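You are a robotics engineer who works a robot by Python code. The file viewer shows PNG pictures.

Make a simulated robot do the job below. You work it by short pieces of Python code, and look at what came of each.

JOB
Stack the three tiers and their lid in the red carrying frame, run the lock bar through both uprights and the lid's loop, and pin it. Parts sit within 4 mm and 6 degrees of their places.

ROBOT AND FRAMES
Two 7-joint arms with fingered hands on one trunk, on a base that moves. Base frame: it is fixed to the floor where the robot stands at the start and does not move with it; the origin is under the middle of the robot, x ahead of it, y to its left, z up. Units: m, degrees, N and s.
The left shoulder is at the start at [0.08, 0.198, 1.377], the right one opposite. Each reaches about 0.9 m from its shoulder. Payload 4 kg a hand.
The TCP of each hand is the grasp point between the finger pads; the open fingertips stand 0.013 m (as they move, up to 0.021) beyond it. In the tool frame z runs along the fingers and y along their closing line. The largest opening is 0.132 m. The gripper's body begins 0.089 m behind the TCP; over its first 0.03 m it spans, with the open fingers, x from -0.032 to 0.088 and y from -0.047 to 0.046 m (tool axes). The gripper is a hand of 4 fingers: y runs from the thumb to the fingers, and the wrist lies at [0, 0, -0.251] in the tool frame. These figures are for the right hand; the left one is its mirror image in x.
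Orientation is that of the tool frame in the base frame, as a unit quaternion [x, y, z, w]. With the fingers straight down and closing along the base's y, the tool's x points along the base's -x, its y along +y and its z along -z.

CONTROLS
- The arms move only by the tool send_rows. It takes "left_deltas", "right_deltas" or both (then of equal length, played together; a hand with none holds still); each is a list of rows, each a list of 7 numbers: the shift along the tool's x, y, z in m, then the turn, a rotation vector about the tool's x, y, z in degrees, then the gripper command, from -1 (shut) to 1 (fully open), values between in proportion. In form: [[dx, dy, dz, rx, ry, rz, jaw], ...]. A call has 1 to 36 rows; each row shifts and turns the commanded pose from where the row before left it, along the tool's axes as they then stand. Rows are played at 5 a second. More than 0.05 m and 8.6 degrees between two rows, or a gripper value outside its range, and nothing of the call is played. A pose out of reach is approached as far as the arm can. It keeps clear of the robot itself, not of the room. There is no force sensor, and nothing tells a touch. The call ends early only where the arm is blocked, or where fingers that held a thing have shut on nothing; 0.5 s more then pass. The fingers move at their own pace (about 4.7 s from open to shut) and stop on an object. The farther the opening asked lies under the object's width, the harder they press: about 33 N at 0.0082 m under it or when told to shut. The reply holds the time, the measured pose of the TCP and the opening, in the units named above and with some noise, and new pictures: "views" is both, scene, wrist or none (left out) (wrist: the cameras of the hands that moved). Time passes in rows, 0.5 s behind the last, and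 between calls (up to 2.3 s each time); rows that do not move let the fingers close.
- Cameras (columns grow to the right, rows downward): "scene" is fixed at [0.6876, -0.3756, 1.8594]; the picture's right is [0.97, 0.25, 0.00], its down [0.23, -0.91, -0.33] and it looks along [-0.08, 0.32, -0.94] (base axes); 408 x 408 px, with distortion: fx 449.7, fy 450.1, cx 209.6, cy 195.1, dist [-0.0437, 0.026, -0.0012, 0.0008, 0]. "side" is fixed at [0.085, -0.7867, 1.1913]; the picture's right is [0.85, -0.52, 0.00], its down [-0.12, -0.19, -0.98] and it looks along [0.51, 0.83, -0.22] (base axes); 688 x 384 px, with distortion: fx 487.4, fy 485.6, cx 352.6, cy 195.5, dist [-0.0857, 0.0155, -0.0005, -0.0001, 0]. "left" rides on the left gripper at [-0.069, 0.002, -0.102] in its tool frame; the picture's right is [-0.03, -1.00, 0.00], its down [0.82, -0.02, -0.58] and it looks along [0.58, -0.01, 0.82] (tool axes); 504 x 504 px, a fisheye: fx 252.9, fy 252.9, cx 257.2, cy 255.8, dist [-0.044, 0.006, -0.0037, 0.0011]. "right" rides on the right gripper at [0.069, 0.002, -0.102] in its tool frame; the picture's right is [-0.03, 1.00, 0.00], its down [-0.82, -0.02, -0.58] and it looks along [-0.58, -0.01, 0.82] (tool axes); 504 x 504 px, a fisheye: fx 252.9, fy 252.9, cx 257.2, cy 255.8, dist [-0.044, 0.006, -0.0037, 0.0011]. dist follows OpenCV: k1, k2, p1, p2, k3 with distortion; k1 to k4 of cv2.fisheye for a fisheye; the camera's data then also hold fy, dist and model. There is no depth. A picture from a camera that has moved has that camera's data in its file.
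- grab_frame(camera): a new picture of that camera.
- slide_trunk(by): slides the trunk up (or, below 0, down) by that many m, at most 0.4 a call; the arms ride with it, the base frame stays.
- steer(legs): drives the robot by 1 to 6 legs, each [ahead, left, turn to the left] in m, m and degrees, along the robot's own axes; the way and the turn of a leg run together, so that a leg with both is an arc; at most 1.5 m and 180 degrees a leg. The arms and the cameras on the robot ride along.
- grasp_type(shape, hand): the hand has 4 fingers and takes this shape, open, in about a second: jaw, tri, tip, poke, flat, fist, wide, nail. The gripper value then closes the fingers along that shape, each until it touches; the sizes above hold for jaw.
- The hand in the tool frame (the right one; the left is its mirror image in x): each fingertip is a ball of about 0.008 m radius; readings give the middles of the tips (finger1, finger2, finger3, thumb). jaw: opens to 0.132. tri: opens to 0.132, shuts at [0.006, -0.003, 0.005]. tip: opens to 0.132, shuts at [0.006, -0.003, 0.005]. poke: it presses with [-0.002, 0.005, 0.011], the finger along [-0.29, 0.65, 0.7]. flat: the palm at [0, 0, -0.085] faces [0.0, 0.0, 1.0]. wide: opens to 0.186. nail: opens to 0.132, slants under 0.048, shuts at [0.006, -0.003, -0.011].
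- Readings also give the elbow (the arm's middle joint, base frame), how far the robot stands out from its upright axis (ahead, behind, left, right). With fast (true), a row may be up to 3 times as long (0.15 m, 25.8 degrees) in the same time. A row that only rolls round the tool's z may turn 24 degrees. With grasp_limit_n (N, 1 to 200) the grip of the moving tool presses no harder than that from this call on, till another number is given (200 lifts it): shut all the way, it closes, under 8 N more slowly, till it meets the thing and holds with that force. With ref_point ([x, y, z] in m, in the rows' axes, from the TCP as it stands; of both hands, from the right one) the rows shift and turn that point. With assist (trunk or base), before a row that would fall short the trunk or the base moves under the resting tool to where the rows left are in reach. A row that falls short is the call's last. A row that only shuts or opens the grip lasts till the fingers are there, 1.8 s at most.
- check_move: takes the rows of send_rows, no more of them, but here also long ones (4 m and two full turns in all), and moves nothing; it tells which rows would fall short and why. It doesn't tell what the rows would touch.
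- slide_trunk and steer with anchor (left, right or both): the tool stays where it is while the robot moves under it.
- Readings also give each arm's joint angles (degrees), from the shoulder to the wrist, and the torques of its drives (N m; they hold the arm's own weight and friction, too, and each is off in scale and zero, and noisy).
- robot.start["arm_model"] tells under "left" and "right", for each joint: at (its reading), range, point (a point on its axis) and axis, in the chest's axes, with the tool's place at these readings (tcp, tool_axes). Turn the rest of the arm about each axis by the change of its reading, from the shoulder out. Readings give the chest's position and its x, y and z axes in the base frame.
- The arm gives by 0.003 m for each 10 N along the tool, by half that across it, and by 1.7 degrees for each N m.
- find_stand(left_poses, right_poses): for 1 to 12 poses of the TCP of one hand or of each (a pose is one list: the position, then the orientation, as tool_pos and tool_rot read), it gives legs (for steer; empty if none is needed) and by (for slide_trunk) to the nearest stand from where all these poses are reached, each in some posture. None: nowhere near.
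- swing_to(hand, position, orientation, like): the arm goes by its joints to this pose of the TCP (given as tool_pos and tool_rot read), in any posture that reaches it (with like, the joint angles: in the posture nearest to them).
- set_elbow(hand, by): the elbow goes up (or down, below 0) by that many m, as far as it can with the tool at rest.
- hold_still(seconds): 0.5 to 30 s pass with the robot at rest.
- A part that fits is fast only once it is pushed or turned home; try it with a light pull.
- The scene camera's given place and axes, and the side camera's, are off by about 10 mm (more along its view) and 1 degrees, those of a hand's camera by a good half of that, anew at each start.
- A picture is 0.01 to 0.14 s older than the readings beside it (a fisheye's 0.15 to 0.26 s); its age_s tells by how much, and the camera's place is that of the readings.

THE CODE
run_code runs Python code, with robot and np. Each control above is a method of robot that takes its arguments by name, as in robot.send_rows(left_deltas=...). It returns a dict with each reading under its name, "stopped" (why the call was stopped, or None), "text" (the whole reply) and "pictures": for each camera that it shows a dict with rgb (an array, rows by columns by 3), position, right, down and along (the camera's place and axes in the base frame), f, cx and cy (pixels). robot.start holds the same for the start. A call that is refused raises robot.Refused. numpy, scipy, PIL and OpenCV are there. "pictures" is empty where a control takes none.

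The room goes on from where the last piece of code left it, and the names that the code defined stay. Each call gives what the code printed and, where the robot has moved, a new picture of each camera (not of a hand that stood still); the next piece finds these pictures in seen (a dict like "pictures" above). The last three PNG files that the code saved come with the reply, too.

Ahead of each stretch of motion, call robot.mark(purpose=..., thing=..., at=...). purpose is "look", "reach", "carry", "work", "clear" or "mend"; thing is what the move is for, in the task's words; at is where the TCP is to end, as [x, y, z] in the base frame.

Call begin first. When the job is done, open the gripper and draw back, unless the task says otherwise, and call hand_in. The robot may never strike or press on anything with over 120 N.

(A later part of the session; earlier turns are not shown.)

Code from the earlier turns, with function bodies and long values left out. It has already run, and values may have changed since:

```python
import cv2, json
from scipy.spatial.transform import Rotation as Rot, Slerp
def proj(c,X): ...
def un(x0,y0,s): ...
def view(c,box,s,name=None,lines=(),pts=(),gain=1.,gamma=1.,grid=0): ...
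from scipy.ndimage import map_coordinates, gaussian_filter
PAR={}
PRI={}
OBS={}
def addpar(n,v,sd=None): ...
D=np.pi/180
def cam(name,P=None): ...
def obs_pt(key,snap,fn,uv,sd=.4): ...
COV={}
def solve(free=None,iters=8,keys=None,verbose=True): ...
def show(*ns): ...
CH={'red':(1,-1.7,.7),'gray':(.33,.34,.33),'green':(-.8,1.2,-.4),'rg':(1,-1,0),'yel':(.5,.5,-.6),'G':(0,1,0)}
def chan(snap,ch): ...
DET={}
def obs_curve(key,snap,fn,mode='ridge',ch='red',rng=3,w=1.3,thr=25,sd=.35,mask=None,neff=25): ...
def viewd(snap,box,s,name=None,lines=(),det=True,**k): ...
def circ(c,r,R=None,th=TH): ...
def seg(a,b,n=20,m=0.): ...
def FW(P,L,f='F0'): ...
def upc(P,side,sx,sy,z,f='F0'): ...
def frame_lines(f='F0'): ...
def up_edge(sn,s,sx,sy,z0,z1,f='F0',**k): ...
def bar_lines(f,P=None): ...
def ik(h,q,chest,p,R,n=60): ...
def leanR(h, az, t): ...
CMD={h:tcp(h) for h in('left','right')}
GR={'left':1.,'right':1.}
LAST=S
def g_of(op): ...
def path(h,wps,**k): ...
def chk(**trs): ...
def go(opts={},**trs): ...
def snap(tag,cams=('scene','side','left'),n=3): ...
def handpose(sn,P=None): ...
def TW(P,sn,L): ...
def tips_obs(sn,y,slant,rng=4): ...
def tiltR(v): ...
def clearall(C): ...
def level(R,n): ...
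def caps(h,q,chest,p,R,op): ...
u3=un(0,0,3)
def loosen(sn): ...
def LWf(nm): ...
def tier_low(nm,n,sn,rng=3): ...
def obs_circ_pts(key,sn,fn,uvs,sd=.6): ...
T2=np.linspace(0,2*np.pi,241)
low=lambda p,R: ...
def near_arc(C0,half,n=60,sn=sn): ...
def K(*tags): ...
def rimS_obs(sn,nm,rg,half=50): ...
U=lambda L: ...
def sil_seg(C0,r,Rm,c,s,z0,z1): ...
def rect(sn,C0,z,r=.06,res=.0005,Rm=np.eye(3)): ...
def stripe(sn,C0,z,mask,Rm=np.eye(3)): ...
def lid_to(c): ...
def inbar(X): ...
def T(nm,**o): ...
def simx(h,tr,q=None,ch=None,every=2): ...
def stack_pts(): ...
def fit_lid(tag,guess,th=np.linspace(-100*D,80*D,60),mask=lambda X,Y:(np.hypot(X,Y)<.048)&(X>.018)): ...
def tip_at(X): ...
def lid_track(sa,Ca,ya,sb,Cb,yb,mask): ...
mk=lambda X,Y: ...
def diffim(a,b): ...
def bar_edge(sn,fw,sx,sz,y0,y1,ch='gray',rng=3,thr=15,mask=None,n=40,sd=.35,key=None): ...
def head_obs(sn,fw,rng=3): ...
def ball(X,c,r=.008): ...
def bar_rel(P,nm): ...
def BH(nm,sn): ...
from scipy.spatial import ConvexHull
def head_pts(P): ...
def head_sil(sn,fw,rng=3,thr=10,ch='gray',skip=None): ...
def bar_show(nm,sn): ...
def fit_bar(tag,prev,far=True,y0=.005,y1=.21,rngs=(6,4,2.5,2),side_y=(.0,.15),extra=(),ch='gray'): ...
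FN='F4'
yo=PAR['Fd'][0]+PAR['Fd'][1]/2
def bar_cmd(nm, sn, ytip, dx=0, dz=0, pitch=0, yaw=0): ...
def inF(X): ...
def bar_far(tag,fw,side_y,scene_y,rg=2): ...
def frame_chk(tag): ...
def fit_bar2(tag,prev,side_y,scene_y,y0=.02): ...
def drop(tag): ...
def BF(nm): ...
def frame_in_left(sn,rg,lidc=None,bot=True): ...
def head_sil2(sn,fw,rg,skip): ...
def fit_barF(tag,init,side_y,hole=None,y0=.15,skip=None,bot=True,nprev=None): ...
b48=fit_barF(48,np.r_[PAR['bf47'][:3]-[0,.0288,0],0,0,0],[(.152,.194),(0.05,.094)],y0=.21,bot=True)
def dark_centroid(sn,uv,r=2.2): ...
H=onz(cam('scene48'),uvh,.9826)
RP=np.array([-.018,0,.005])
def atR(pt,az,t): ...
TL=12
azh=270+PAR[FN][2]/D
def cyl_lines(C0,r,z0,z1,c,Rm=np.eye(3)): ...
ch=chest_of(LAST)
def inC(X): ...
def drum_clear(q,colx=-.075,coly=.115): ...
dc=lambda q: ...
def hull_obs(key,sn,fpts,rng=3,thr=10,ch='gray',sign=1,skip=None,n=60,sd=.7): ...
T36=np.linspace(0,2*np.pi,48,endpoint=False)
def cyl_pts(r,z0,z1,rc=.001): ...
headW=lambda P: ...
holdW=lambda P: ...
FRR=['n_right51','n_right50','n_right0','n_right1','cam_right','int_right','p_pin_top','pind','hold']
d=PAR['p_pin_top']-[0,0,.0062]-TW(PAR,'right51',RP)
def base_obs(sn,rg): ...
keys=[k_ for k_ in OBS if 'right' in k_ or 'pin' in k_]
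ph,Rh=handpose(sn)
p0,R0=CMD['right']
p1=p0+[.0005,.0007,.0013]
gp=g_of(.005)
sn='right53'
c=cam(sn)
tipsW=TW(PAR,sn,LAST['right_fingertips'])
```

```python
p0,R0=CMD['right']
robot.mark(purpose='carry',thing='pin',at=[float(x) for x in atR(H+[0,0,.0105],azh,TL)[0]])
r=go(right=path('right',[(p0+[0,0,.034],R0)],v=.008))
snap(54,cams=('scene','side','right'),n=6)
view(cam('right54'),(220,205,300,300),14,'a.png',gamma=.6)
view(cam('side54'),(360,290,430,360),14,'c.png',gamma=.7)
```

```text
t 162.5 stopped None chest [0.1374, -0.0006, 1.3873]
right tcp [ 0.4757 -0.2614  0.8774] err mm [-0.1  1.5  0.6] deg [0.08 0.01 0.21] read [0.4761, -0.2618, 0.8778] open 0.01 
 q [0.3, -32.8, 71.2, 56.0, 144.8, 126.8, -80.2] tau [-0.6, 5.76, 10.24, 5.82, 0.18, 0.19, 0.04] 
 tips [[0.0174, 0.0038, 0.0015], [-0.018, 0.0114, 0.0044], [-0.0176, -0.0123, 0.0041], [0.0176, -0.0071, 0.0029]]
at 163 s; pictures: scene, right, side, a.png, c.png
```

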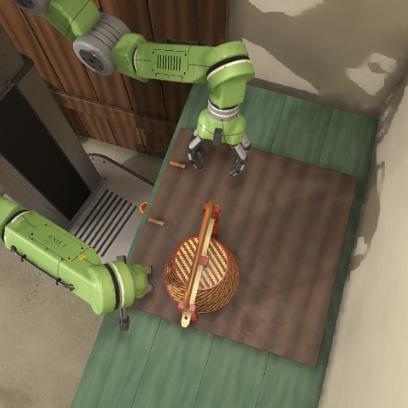

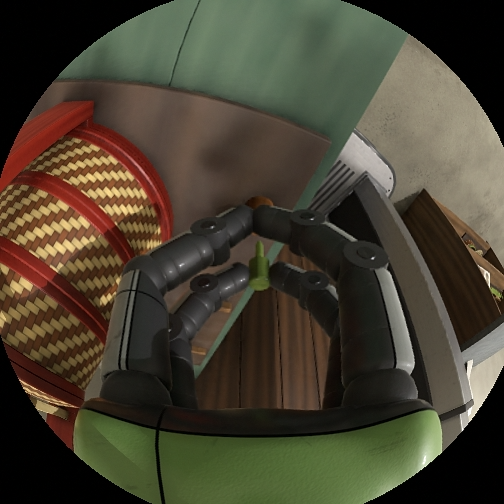

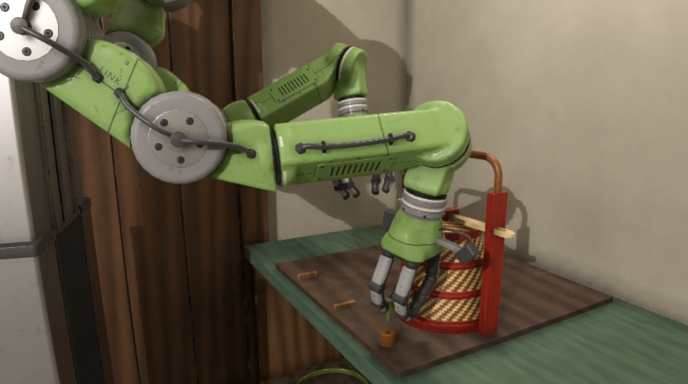

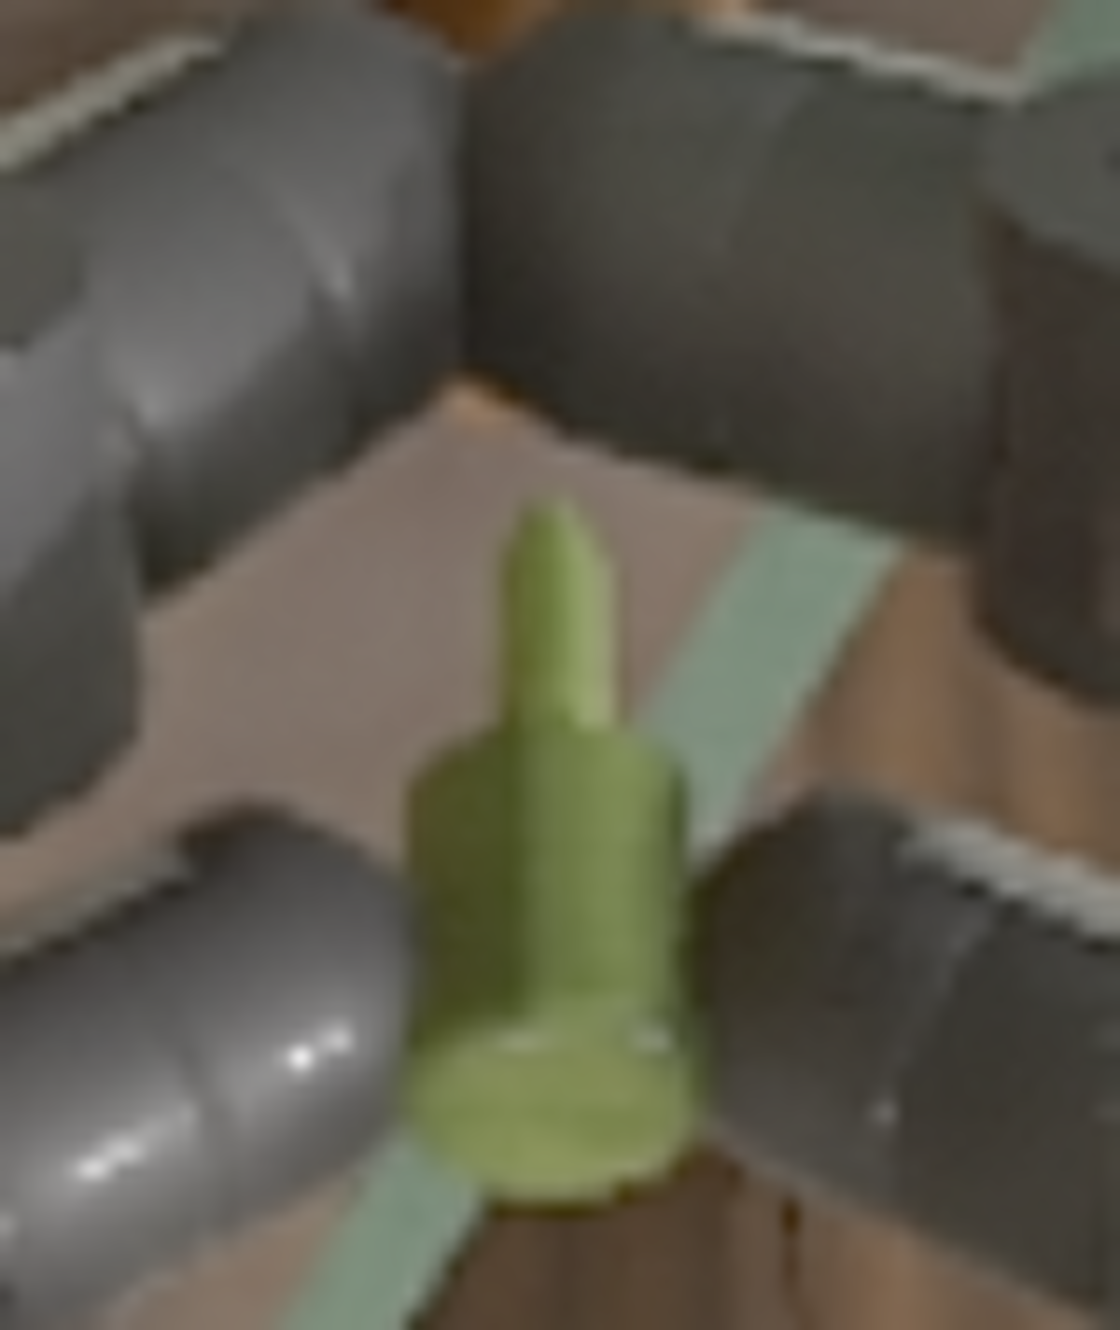

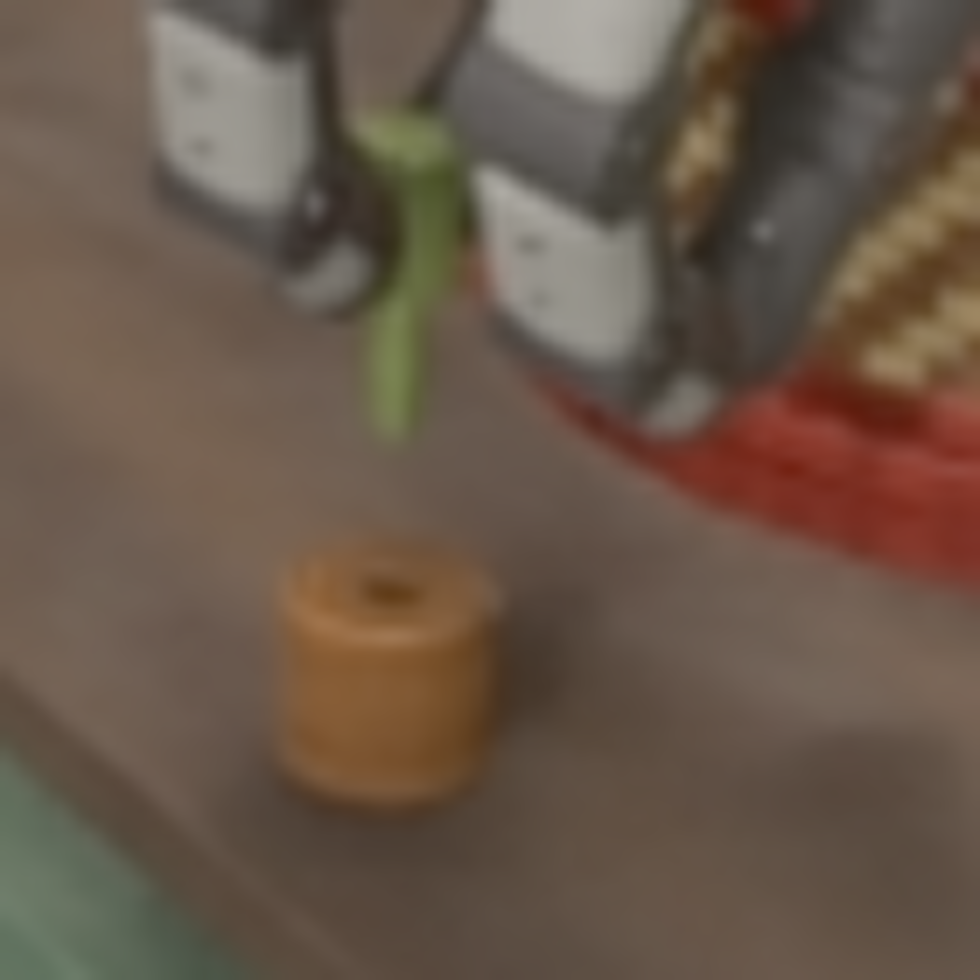

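```python
RP0=leanR('right',0,TL).T
addpar('shank',[.0025,.020,.004,.001],[.0005,.002,.002,.0005])
def pin_rel(P,nm): v=P[nm];return v[:3],RP0@tiltR(v[3:])
def PH(nm,sn):
    def f(P,L): o,Rr=pin_rel(P,nm);return TW(P,sn,(np.array(L)-[0,0,.0105])@Rr.T+o)
    return f
def shank_pts(P): r,l,cl,rt=P['shank'];return np.vstack([circ([0,0,z],rr,th=T36) for rr,z in[(r,0),(r,-l+cl),(rt,-l)]])
def pin_obs(tag,fw,rg,side=True,ch='green',thr=5):
    sn=f'right{tag}';c=cam(sn);qb=proj(c,fw(PAR,circ([0,0,0],.0063)));q0=proj(c,fw(PAR,[0,0,0]))[0];qp=proj(c,fw(PAR,[0,0,.0105]))[0]
    hull_obs('pinhead',sn,lambda P:fw(P,cyl_pts(P['pind'][0],0,P['pind'][1])),rg,thr,ch,skip=lambda Q:((np.abs(Q[:,0]-q0[0])<6)&(Q[:,1]<q0[1]))|(np.abs(Q[:,1]-qp[1])<7))
    hull_obs('shank',sn,lambda P:fw(P,shank_pts(P)),rg,thr,ch,skip=lambda Q:Q[:,1]>qb[:,1].min()-1,n=50)
    if side:
        s2=f'side{tag}';qq=proj(cam(s2),fw(PAR,[0,0,-.006]))[0]
        hull_obs('shank',s2,lambda P:fw(P,shank_pts(P)),2,4,'green',skip=lambda Q:Q[:,1]<qq[1],n=24)
def pin_show(nm,sn):
    fw=PH(nm,sn);a=fw(PAR,[0,0,1])-fw(PAR,[0,0,0])
    print(nm,PAR[nm][:3],PAR[nm][3:]/D,'sd',COV[nm][:3],COV[nm][3:]/D,'axis',a,'tip',fw(PAR,[0,0,-PAR['shank'][1]]),'off',handpose(sn)[0]-CMD['right'][0])
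def pin_lines(fw): r,l,cl,rt=PAR['shank'];return [fw(PAR,circ([0,0,z],rr)) for rr,z in[(PAR['pind'][0],0),PAR['pind'][:2],(r,-l+cl),(rt,-l)]]
sn='right54';loosen(sn);addpar('ph54',[-.018,-.0003,.004,0,0],[.001,.001,.001,.06,.06]);p54=PH('ph54',sn)
for rg in(3,2,2):
    base_obs(sn,rg);pin_obs(54,p54,rg)
    qq=proj(cam('side54'),p54(PAR,[0,0,.016]))[0]
    hull_obs('pinhead','side54',lambda P:p54(P,cyl_pts(P['pind'][0],0,P['pind'][1])),2,4,'green',skip=lambda Q:(Q[:,1]>qq[1])|(Q[:,0]>qq[0]+1),n=40)
    solve(free=['n_'+sn,'ph54','shank'],keys=K(54))
pin_show('ph54',sn);show('shank')
viewd(sn,(220,205,300,300),12,'a.png',gamma=.6,lines=pin_lines(p54))
viewd('side54',(360,290,430,360),14,'c.png',gamma=.7,lines=pin_lines(p54)+[circ([*PAR['hold'],.83],.003)])
```

```text
iters 3 rms 0.42857142857142855 worst [('pinhead_right54', 1.1), ('pinhead_side54', 0.6), ('shank_right54', 0.4), ('shank_side54', 0.4), ('upbot2_right54', 0.2), ('trayb_right54', 0.2), ('upbot_right54', 0.1)]
iters 2 rms 0.34285714285714286 worst [('pinhead_right54', 0.7), ('pinhead_side54', 0.6), ('shank_side54', 0.3), ('upbot_right54', 0.2), ('upbot2_right54', 0.2), ('trayb_right54', 0.2), ('shank_right54', 0.2)]
iters 2 rms 0.32857142857142857 worst [('pinhead_right54', 0.7), ('pinhead_side54', 0.5), ('shank_side54', 0.3), ('upbot_right54', 0.2), ('upbot2_right54', 0.2), ('trayb_right54', 0.2), ('shank_right54', 0.2)]
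ph54 [-0.0179 -0.      0.0033] [-0.8948  1.6784] sd [0.0005 0.0001 0.0005] [0.4227 1.4568] axis [ 0.024  -0.0252  0.9994] tip [ 0.4704 -0.2432  0.8479] off [ 0.0014  0.0019 -0.0006]
shank [0.0024 0.0184 0.0041 0.0011] +- [0.0001 0.0008 0.0011 0.0003]
at 163 s; pictures: a.png, c.png
```

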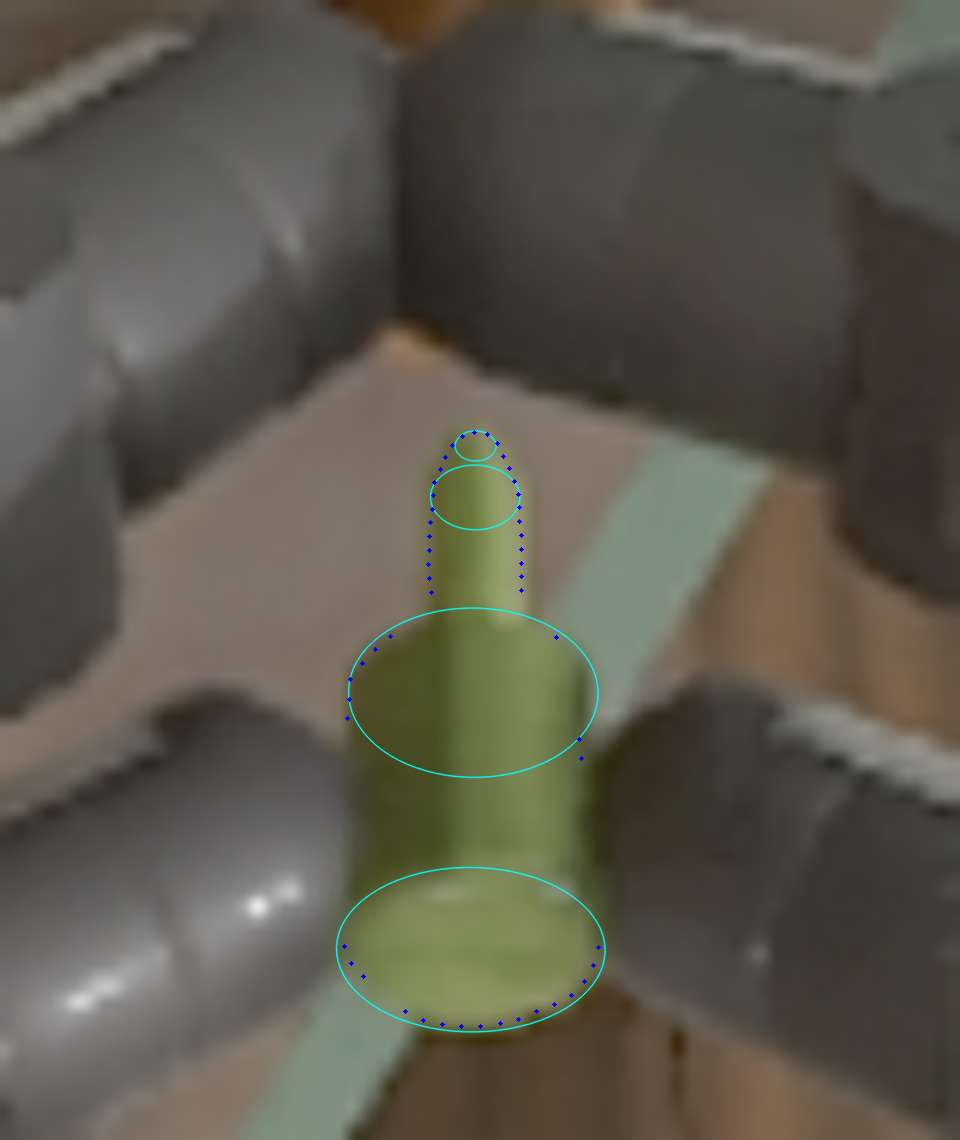

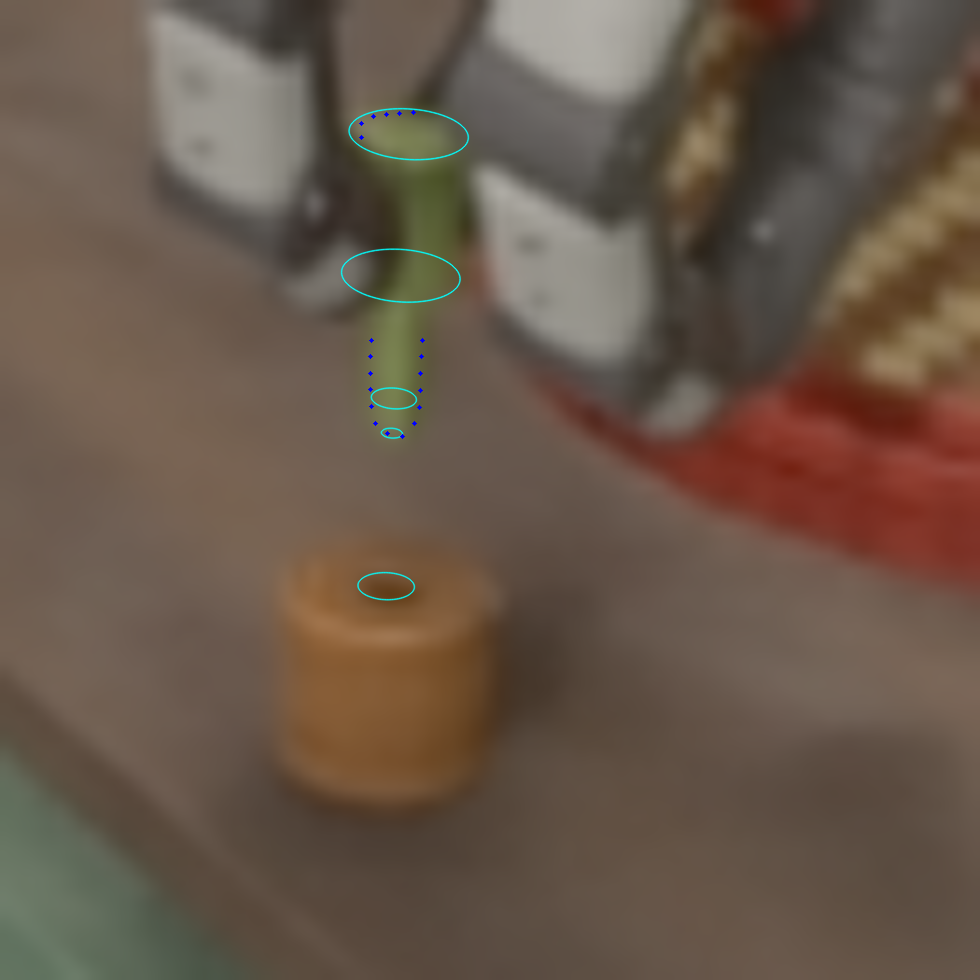

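```python
def pin_cmd(nm,sn,tip,az=None):
    o,Rr=pin_rel(PAR,nm);pa,Ra=handpose(sn);pc,Rc=CMD['right']
    Rh=level(leanR('right',azh if az is None else az,TL),Rr[:,2])
    ph=np.array(tip)-Rh@(o+Rr@[0,0,-.0105-PAR['shank'][1]])
    return ph-(pa-pc),Rc@Ra.T@Rh,GR['right']
Hh=FW(PAR,[-.0002,-.1142,.9826],FN)
w=[(*atR([.497,-.275,.945],285,TL),gp),(*atR([.555,-.328,1.018],276,TL),gp),pin_cmd('ph54','right54',Hh+[-.012,-.010,.013]),pin_cmd('ph54','right54',Hh+[0,-.0008,.005])]
tr=path('right',w,v=.02)
q=LAST['right_joint angles'];o,Rr=pin_rel(PAR,'ph54')
for p,R,g in tr:
    q,e=ik('right',q,ch,p,R);print(np.round(p+R@(o+Rr@[0,0,-.029]),3),np.round(q).astype(int),'column',round(dc(q),3),clearall(caps('right',q,ch,p,R,.008)))
chk(right=tr)
r=go(right=tr)
snap(55,cams=('scene','side','right'),n=6)
addpar('ph55',PAR['ph54'],[.0004,.0005,.0004,.02,.02]);loosen('right55');p55=PH('ph55','right55')
view(cam('right55'),(220,190,300,300),12,'a.png',gamma=.7)
view(cam('right55'),(0,0,504,504),3,'b.png',gamma=.7,lines=frame_lines(FN)+bar_lines(b48))
view(cam('side55'),(470,180,550,250),14,'c.png',gamma=.7)
```

```text
[ 0.471 -0.247  0.854] [  1 -32  72  56 144 128 -81] column 0.01 {'f0': 49, 'f1': 41, 'f2': 40}
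[ 0.474 -0.251  0.865] [  1 -32  73  55 143 130 -81] column 0.01 {'f1': 44, 'f2': 43}
[ 0.48  -0.258  0.882] [  2 -32  76  54 141 133 -83] column 0.012 {'f0': 49, 'f1': 45, 'f2': 44}
[ 0.487 -0.265  0.898] [  3 -31  78  52 139 136 -84] column 0.015 {'f1': 44, 'f2': 43}
[ 0.494 -0.272  0.913] [  4 -29  80  50 137 139 -86] column 0.02 {'f1': 48, 'f2': 48}
[ 0.502 -0.281  0.928] [  5 -27  82  48 136 141 -87] column 0.026 {'f1': 45, 'f2': 44}
[ 0.509 -0.291  0.942] [  6 -25  84  45 134 143 -88] column 0.032 {'f1': 42, 'f2': 41}
[ 0.517 -0.301  0.955] [  7 -22  85  43 133 145 -89] column 0.04 {'f1': 38, 'f2': 37}
[ 0.526 -0.312  0.968] [  8 -19  86  40 131 147 -90] column 0.05 {'f0': 45, 'f1': 31, 'f2': 30}
[ 0.536 -0.321  0.98 ] [  9 -15  86  36 130 149 -90] column 0.061 {'f0': 37, 'f1': 29, 'f2': 29}
[ 0.552 -0.327  0.99 ] [  9 -10  84  34 130 149 -89] column 0.075 {'f0': 27, 'f1': 25, 'f2': 27}
[ 0.571 -0.328  0.993] [  8  -6  80  34 130 148 -85] column 0.088 {'f0': 17, 'f1': 16, 'f2': 19}
[ 0.59  -0.328  0.995] [  7  -1  76  34 131 147 -81] column 0.101 {'body': 48, 'f0': 14, 'f1': 14, 'f2': 19}
[ 0.609 -0.328  0.996] [  6   4  71  34 132 145 -77] column 0.114 {'body': 47, 'f0': 13, 'f1': 16, 'f2': 27}
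[ 0.618 -0.322  0.991] [  5   6  68  34 134 144 -75] column 0.119 {'neck': 45, 'body': 40, 'f0': 8, 'f1': 11, 'f2': 29, 'brk': 46}
[ 0.622 -0.319  0.988] [  4   6  67  34 134 143 -74] column 0.12 {'neck': 39, 'body': 35, 'f0': 4, 'f1': 10, 'f2': 29, 'brk': 41}
every row is in reach
right fingertips at the last pose, as now bent (base frame): [[0.617, -0.352, 1.013], [0.609, -0.317, 1.018], [0.633, -0.316, 1.018], [0.63, -0.352, 1.013]]
t 166.3 stopped None chest [0.1385, -0.0011, 1.3868]
right tcp [ 0.6222 -0.3333  1.0174] err mm [-0.2  3.6  0.3] deg [-0.33 -0.34  0.37] read [0.6224, -0.3341, 1.0167] open 0.0099 
 q [3.7, 5.2, 67.6, 35.5, 133.7, 143.4, -74.7] tau [-0.06, 12.47, 12.19, 6.21, 0.33, 0.03, 0.1] 
 tips [[0.0179, 0.0042, 0.0025], [-0.018, 0.0114, 0.0044], [-0.0176, -0.0123, 0.0041], [0.0185, -0.0073, 0.0028]]
at 166 s; pictures: scene, right, side, a.png, b.png, c.png
```

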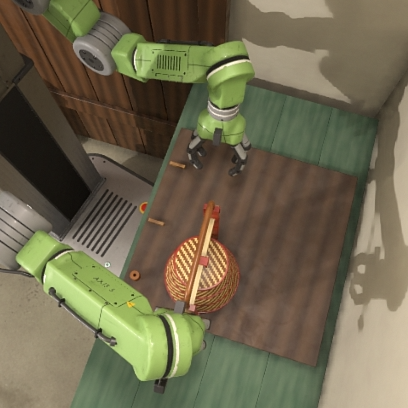

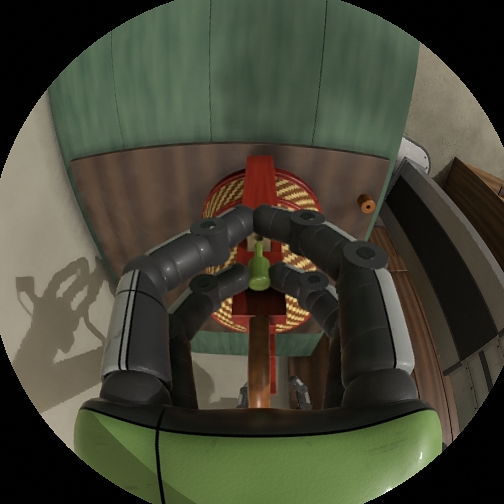

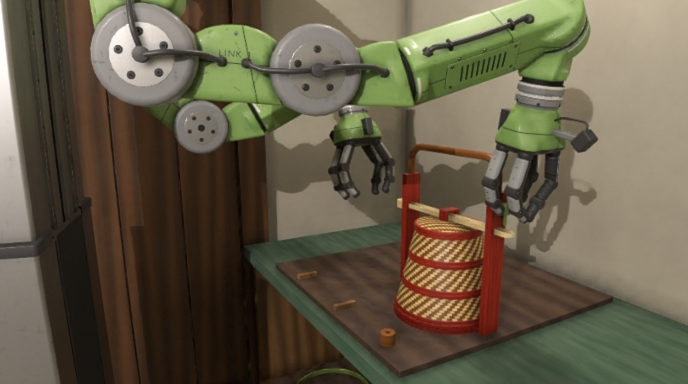

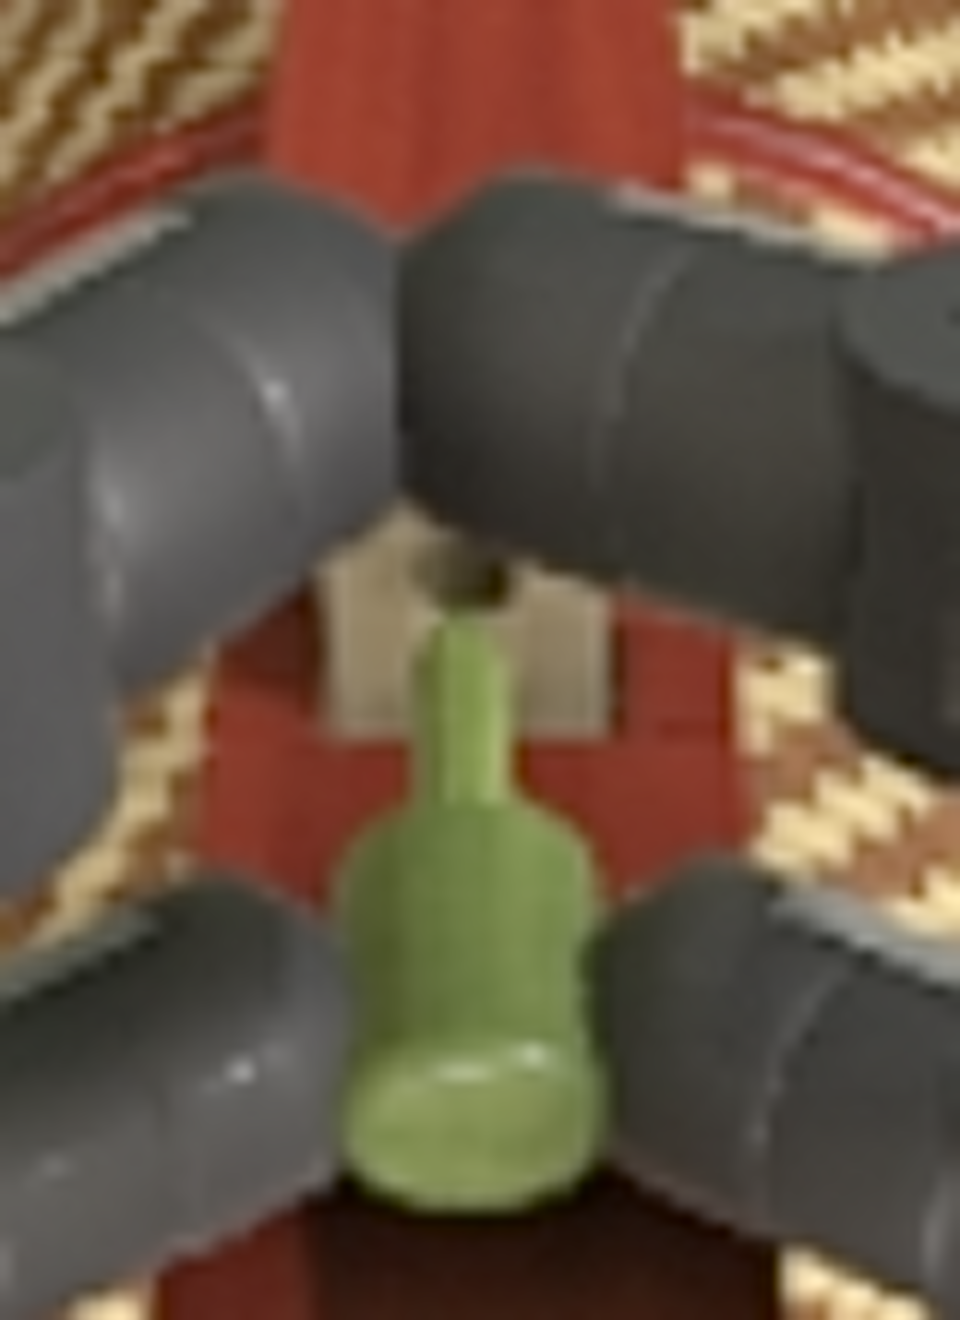

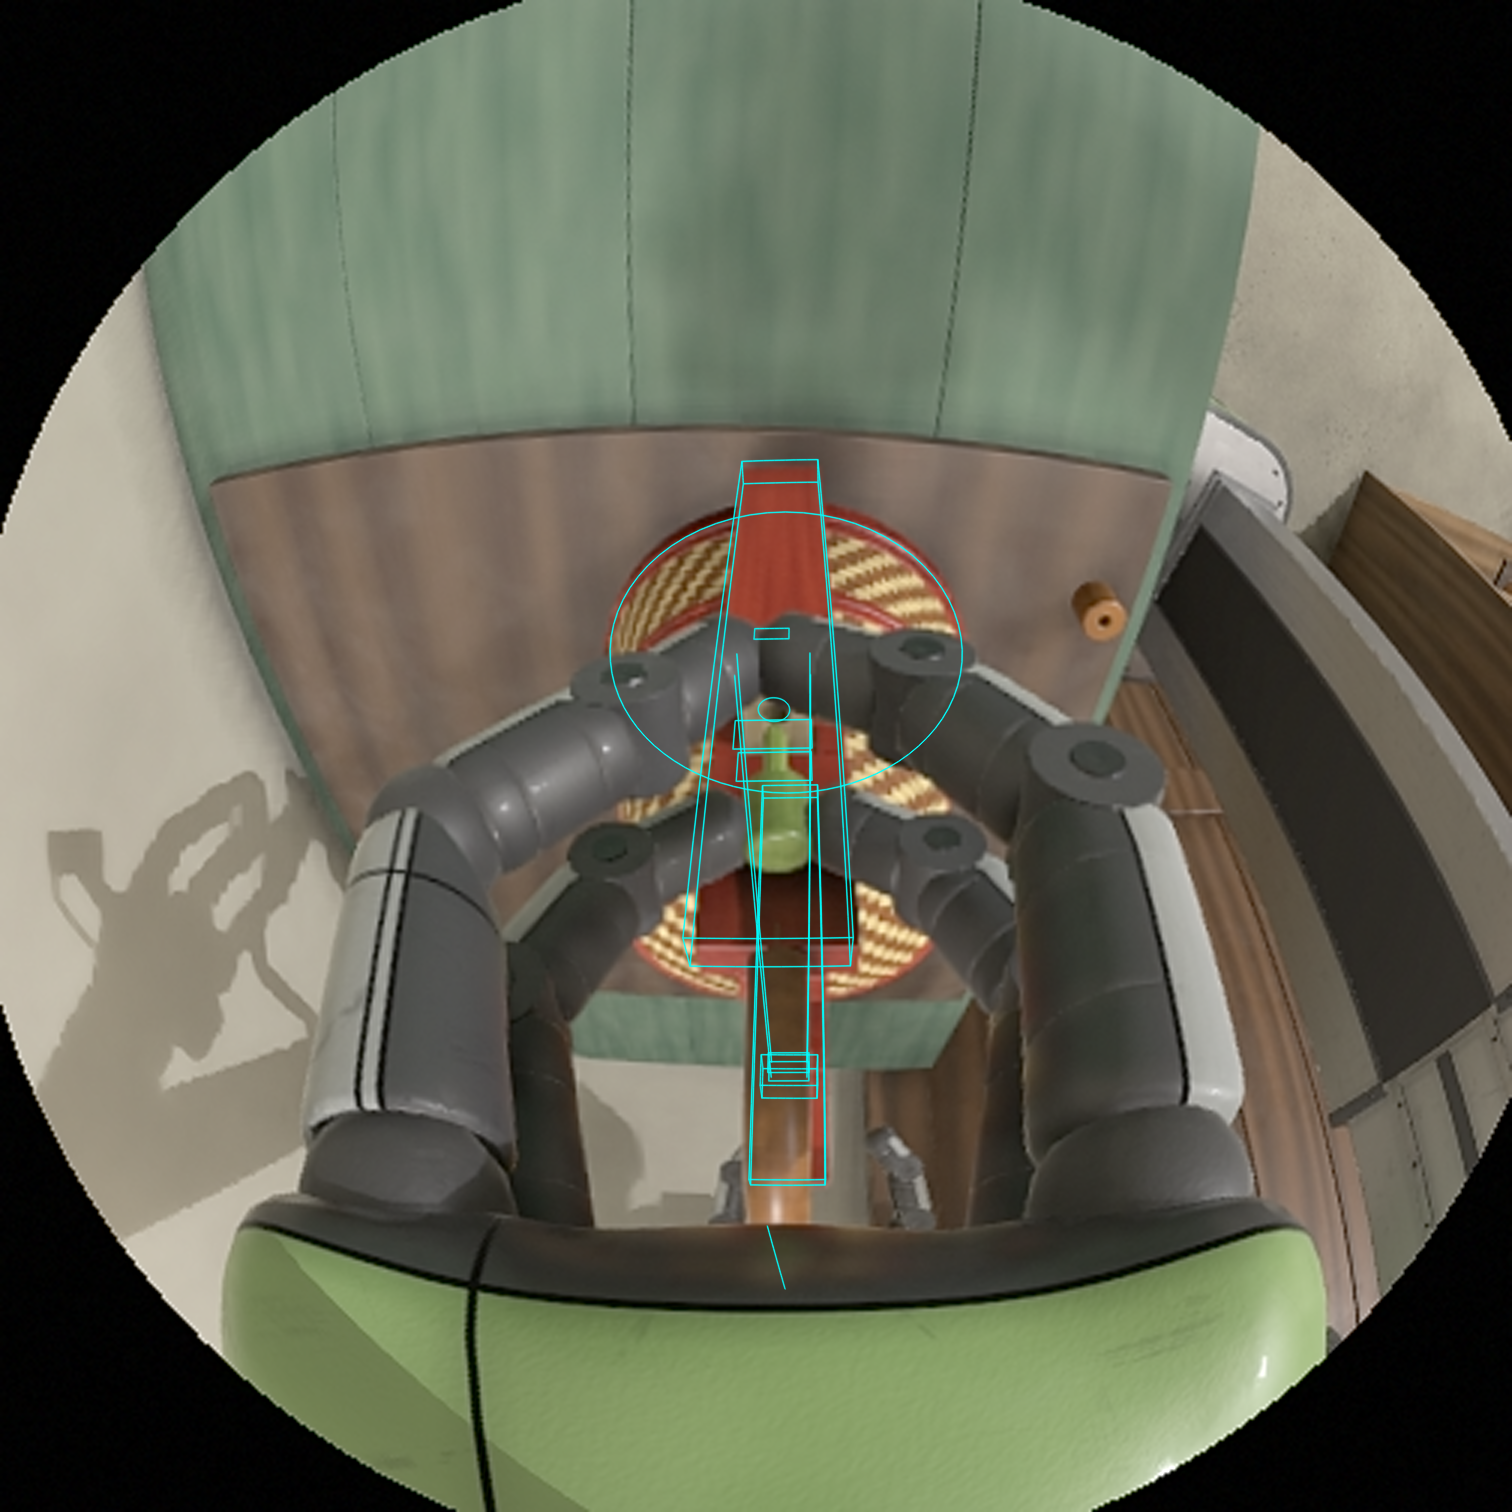

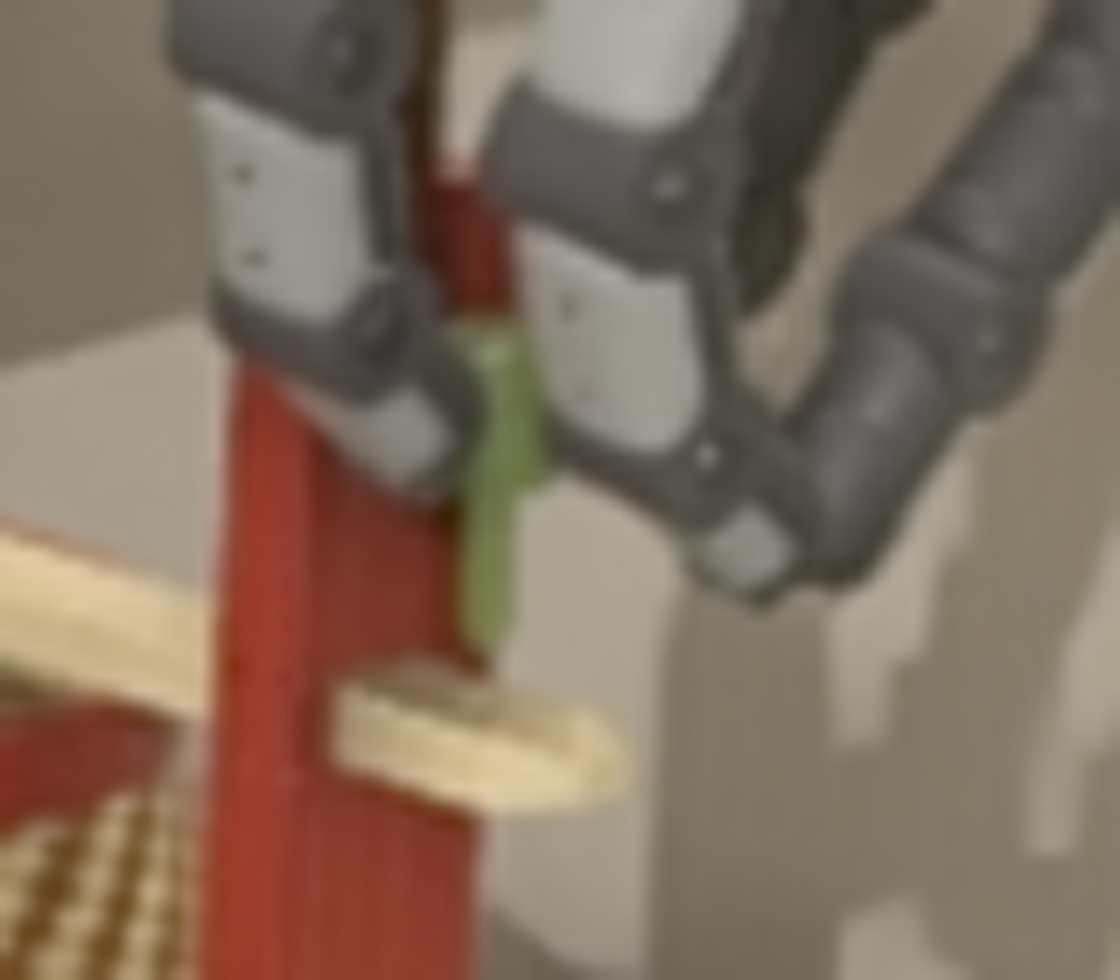

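```python
sn='right55';ua=un(220,190,12)
addpar('holeF',[-.0002,-.1142,.9826,.0029],[.001,.0015,.0002,.0005])
holeW=lambda P:FW(P,P['holeF'][:3],FN)
obs_circ_pts('hole_right55',sn,lambda P,c:circ(holeW(P),P['holeF'][3],th=T2),[ua(*q) for q in[(412,573),(514,575),(425,598),(500,600),(440,541),(463,612)]],sd=.5)
obs_pt('slotT_right55',sn,lambda P:FW(P,[0,-yo,P['slot'][0]+.0047],FN),ua(468,738),.5)
obs_pt('holder_right55',sn,lambda P:np.r_[P['hold'],.83],u3(1104,621),.5)
def frame_in_right(sn,rg):
    k=dict(rng=rg,thr=10,f=FN,ch='G')
    up_edge(sn,-1,-1,-1,1.026,1.035,**k);up_edge(sn,-1,1,-1,1.026,1.035,**k)
    obs_curve('uptop_'+sn,sn,lambda P,c:seg(upc(P,-1,-1,-1,None,FN),upc(P,-1,1,-1,None,FN),14,.05),mode='edge',ch='gray',rng=rg,thr=8,neff=3,sd=.6)
    obs_curve('upbot_'+sn,sn,lambda P,c:seg(upc(P,-1,-1,-1,P['zb'][0],FN),upc(P,-1,1,-1,P['zb'][0],FN),10,.1),mode='edge',ch='red',rng=min(rg,2),thr=6,neff=3,sd=.5)
    for sx in(-1,1): obs_curve(f'uplow{sx}_'+sn,sn,lambda P,c,sx=sx:seg(upc(P,-1,sx,-1,.815,FN),upc(P,-1,sx,-1,.92,FN),20),mode='edge',ch='red',rng=min(rg,2),thr=10,neff=4,sd=.5)
for rg in(4,2.5,2):
    frame_in_right(sn,rg);pin_obs(55,p55,2)
    qq=proj(cam('side55'),p55(PAR,[0,0,.016]))[0]
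    hull_obs('pinhead','side55',lambda P:p55(P,cyl_pts(P['pind'][0],0,P['pind'][1])),2,4,'green',skip=lambda Q:(Q[:,0]<qq[0]-2)|((Q[:,1]>qq[1]+6)&(Q[:,0]<qq[0]+2)),n=40)
    solve(free=['n_'+sn,'ph55','holeF'],keys=K(55))
OBS['same55']=lambda P:(P['ph55']-P['ph54'])/[.0002,.0003,.0002,.01,.01];PRI['ph55']=(PAR['ph55'].copy(),np.array([.002]*3+[.1]*2))
solve(free=['n_'+sn,'ph55','holeF','ph54','shank','n_right54'],keys=K(54,55))
pin_show('ph55',sn);show('holeF','shank');print('tip-hole mm',(p55(PAR,[0,0,-PAR['shank'][1]])-holeW(PAR))*1e3,'pinch to upright',-inF(TW(PAR,sn,RP))[1]-yo)
viewd(sn,(220,140,300,330),8,'a.png',gamma=.7,lines=pin_lines(p55)+[circ(holeW(PAR),PAR['holeF'][3])]+frame_lines(FN)[:8])
viewd('side55',(470,180,550,250),14,'c.png',gamma=.7,lines=pin_lines(p55)+[circ(holeW(PAR),PAR['holeF'][3])]+frame_lines(FN)[:8])
```

```text
iters 4 rms 0.8333333333333334 worst [('up-11-1_right55', 4.3), ('holder_right55', 1.2), ('shank_side55', 1.2), ('pinhead_side55', 1.1), ('pinhead_right55', 0.7), ('up-1-1-1_right55', 0.3), ('shank_right55', 0.3), ('slotT_right55', 0.2)]
iters 2 rms 0.523076923076923 worst [('pinhead_side55', 1.4), ('holder_right55', 1.1), ('up-11-1_right55', 0.7), ('pinhead_right55', 0.7), ('shank_side55', 0.7), ('slotT_right55', 0.6), ('up-1-1-1_right55', 0.5), ('shank_right55', 0.3)]
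iters 7 rms 0.4999999999999999 worst [('pinhead_side55', 1.3), ('holder_right55', 1.1), ('up-11-1_right55', 0.7), ('slotT_right55', 0.6), ('pinhead_right55', 0.6), ('shank_side55', 0.6), ('up-1-1-1_right55', 0.5), ('shank_right55', 0.3)]
iters 4 rms 0.4428571428571428 worst [('holder_right55', 1.0), ('pinhead_side55', 1.0), ('same55', 1.0), ('pinhead_side54', 0.9), ('pinhead_right54', 0.7), ('slotT_right55', 0.6), ('up-11-1_right55', 0.6), ('pinhead_right55', 0.6)]
ph55 [-0.0193 -0.0001  0.0044] [ 0.2728 -1.4431] sd [0.0004 0.0001 0.0004] [0.3371 1.1516] axis [-0.0205  0.0655  0.9976] tip [ 0.6238 -0.3176  0.9888] off [0.0012 0.0013 0.0004]
holeF [ 0.0001 -0.1146  0.9826  0.0028] +- [0.0002 0.0004 0.0002 0.0002]
shank [0.0024 0.0172 0.0039 0.0012] +- [0.0001 0.0005 0.0009 0.0002]
tip-hole mm [ 0.0296 -1.2857  6.189 ] pinch to upright 0.011533813128824483
at 166 s; pictures: a.png, c.png
```

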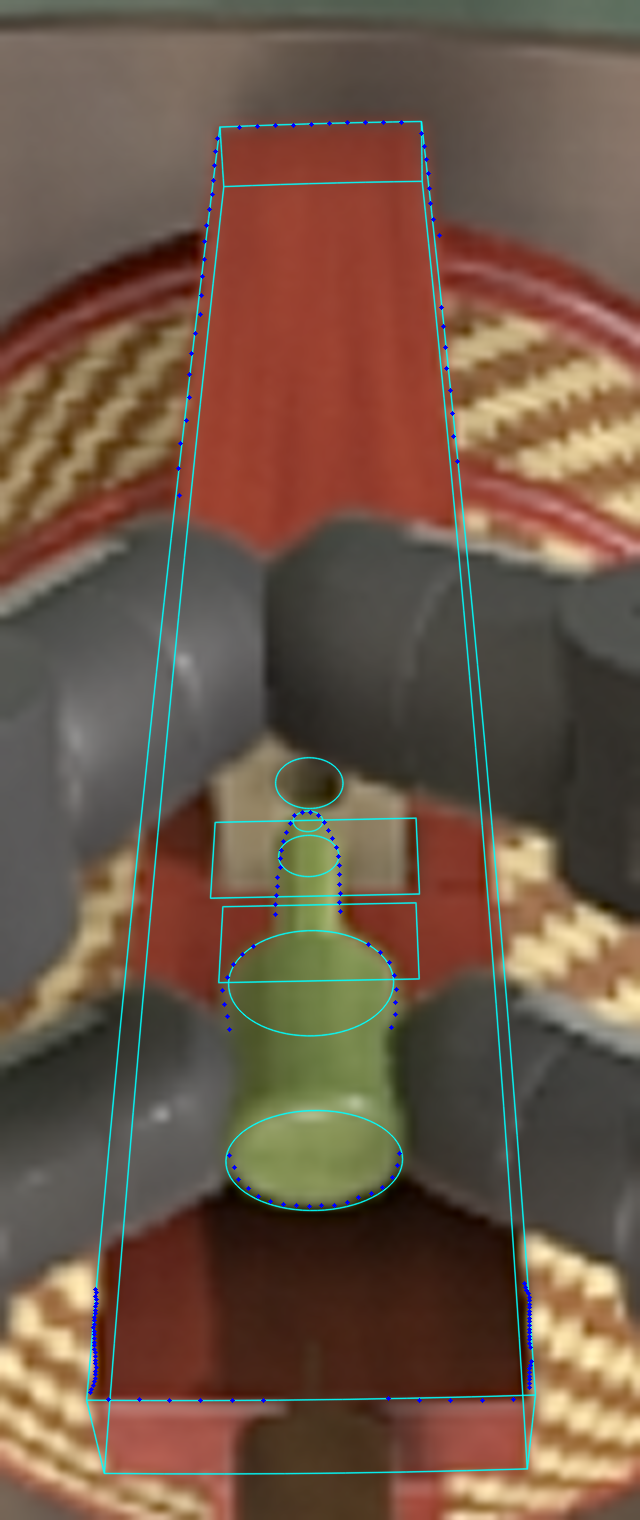

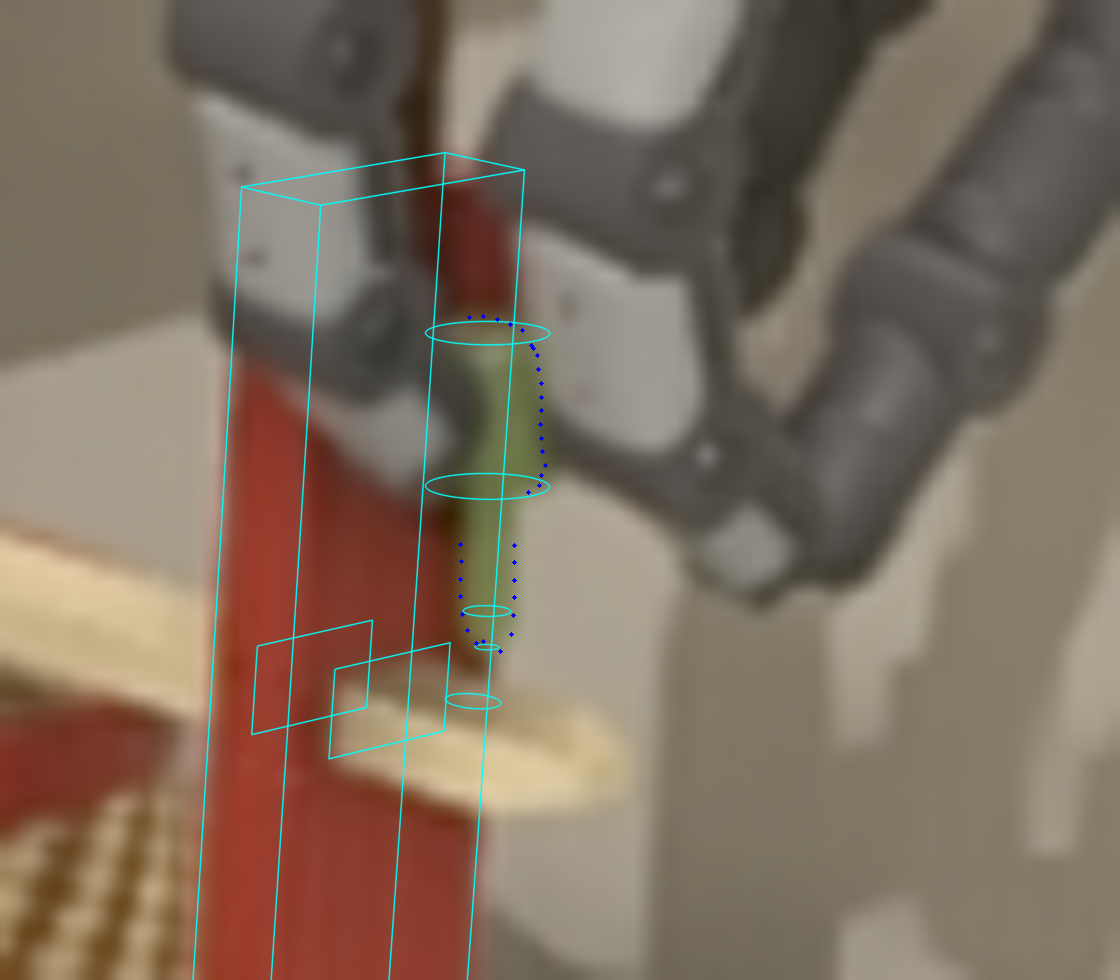

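```python
p0,R0=CMD['right'];tip=p55(PAR,[0,0,-PAR['shank'][1]]);tipc=tip-(handpose('right55')[0]-p0)
dR=cv2.Rodrigues(np.array([2.0*D,.7*D,0]))[0]
pA=tipc+dR@(p0-tipc)+[0,.0009,-.0025];R1=dR@R0
pB=pA+[0,0,-.0105]
robot.mark(purpose='work',thing='pin',at=[float(x) for x in pA+[0,0,-.021]])
tr=[(p0+(pA-p0)*.6,Rot.from_rotvec(np.array([1.2*D,.42*D,0])).as_matrix()@R0,gp),(pA,R1,gp)]+[(pA+(pB-pA)*s,R1,gp) for s in(.15,.4,.65,.87,1.)]
r=go(right=tr)
snap(56,cams=('side','right'),n=5)
view(cam('right56'),(220,190,300,300),10,'a.png',gamma=.7)
view(cam('side56'),(470,180,550,250),14,'c.png',gamma=.7)
```

```text
t 168.9 stopped None chest [0.1386, -0.0013, 1.3868]
right tcp [ 0.6238 -0.3335  1.0037] err mm [1.  3.4 0.2] deg [-0.18 -0.37  0.44] read [0.6227, -0.3339, 1.0047] open 0.0107 
 q [4.5, 6.6, 64.7, 35.2, 136.1, 142.4, -74.3] tau [0.62, 13.27, 11.71, 5.2, 0.3, 0.12, 0.02] 
 tips [[0.0178, 0.0066, 0.0032], [-0.0184, 0.0131, 0.0053], [-0.0176, -0.0123, 0.0041], [0.018, -0.0092, 0.0033]]
at 169 s; pictures: scene, right, side, a.png, c.png
```

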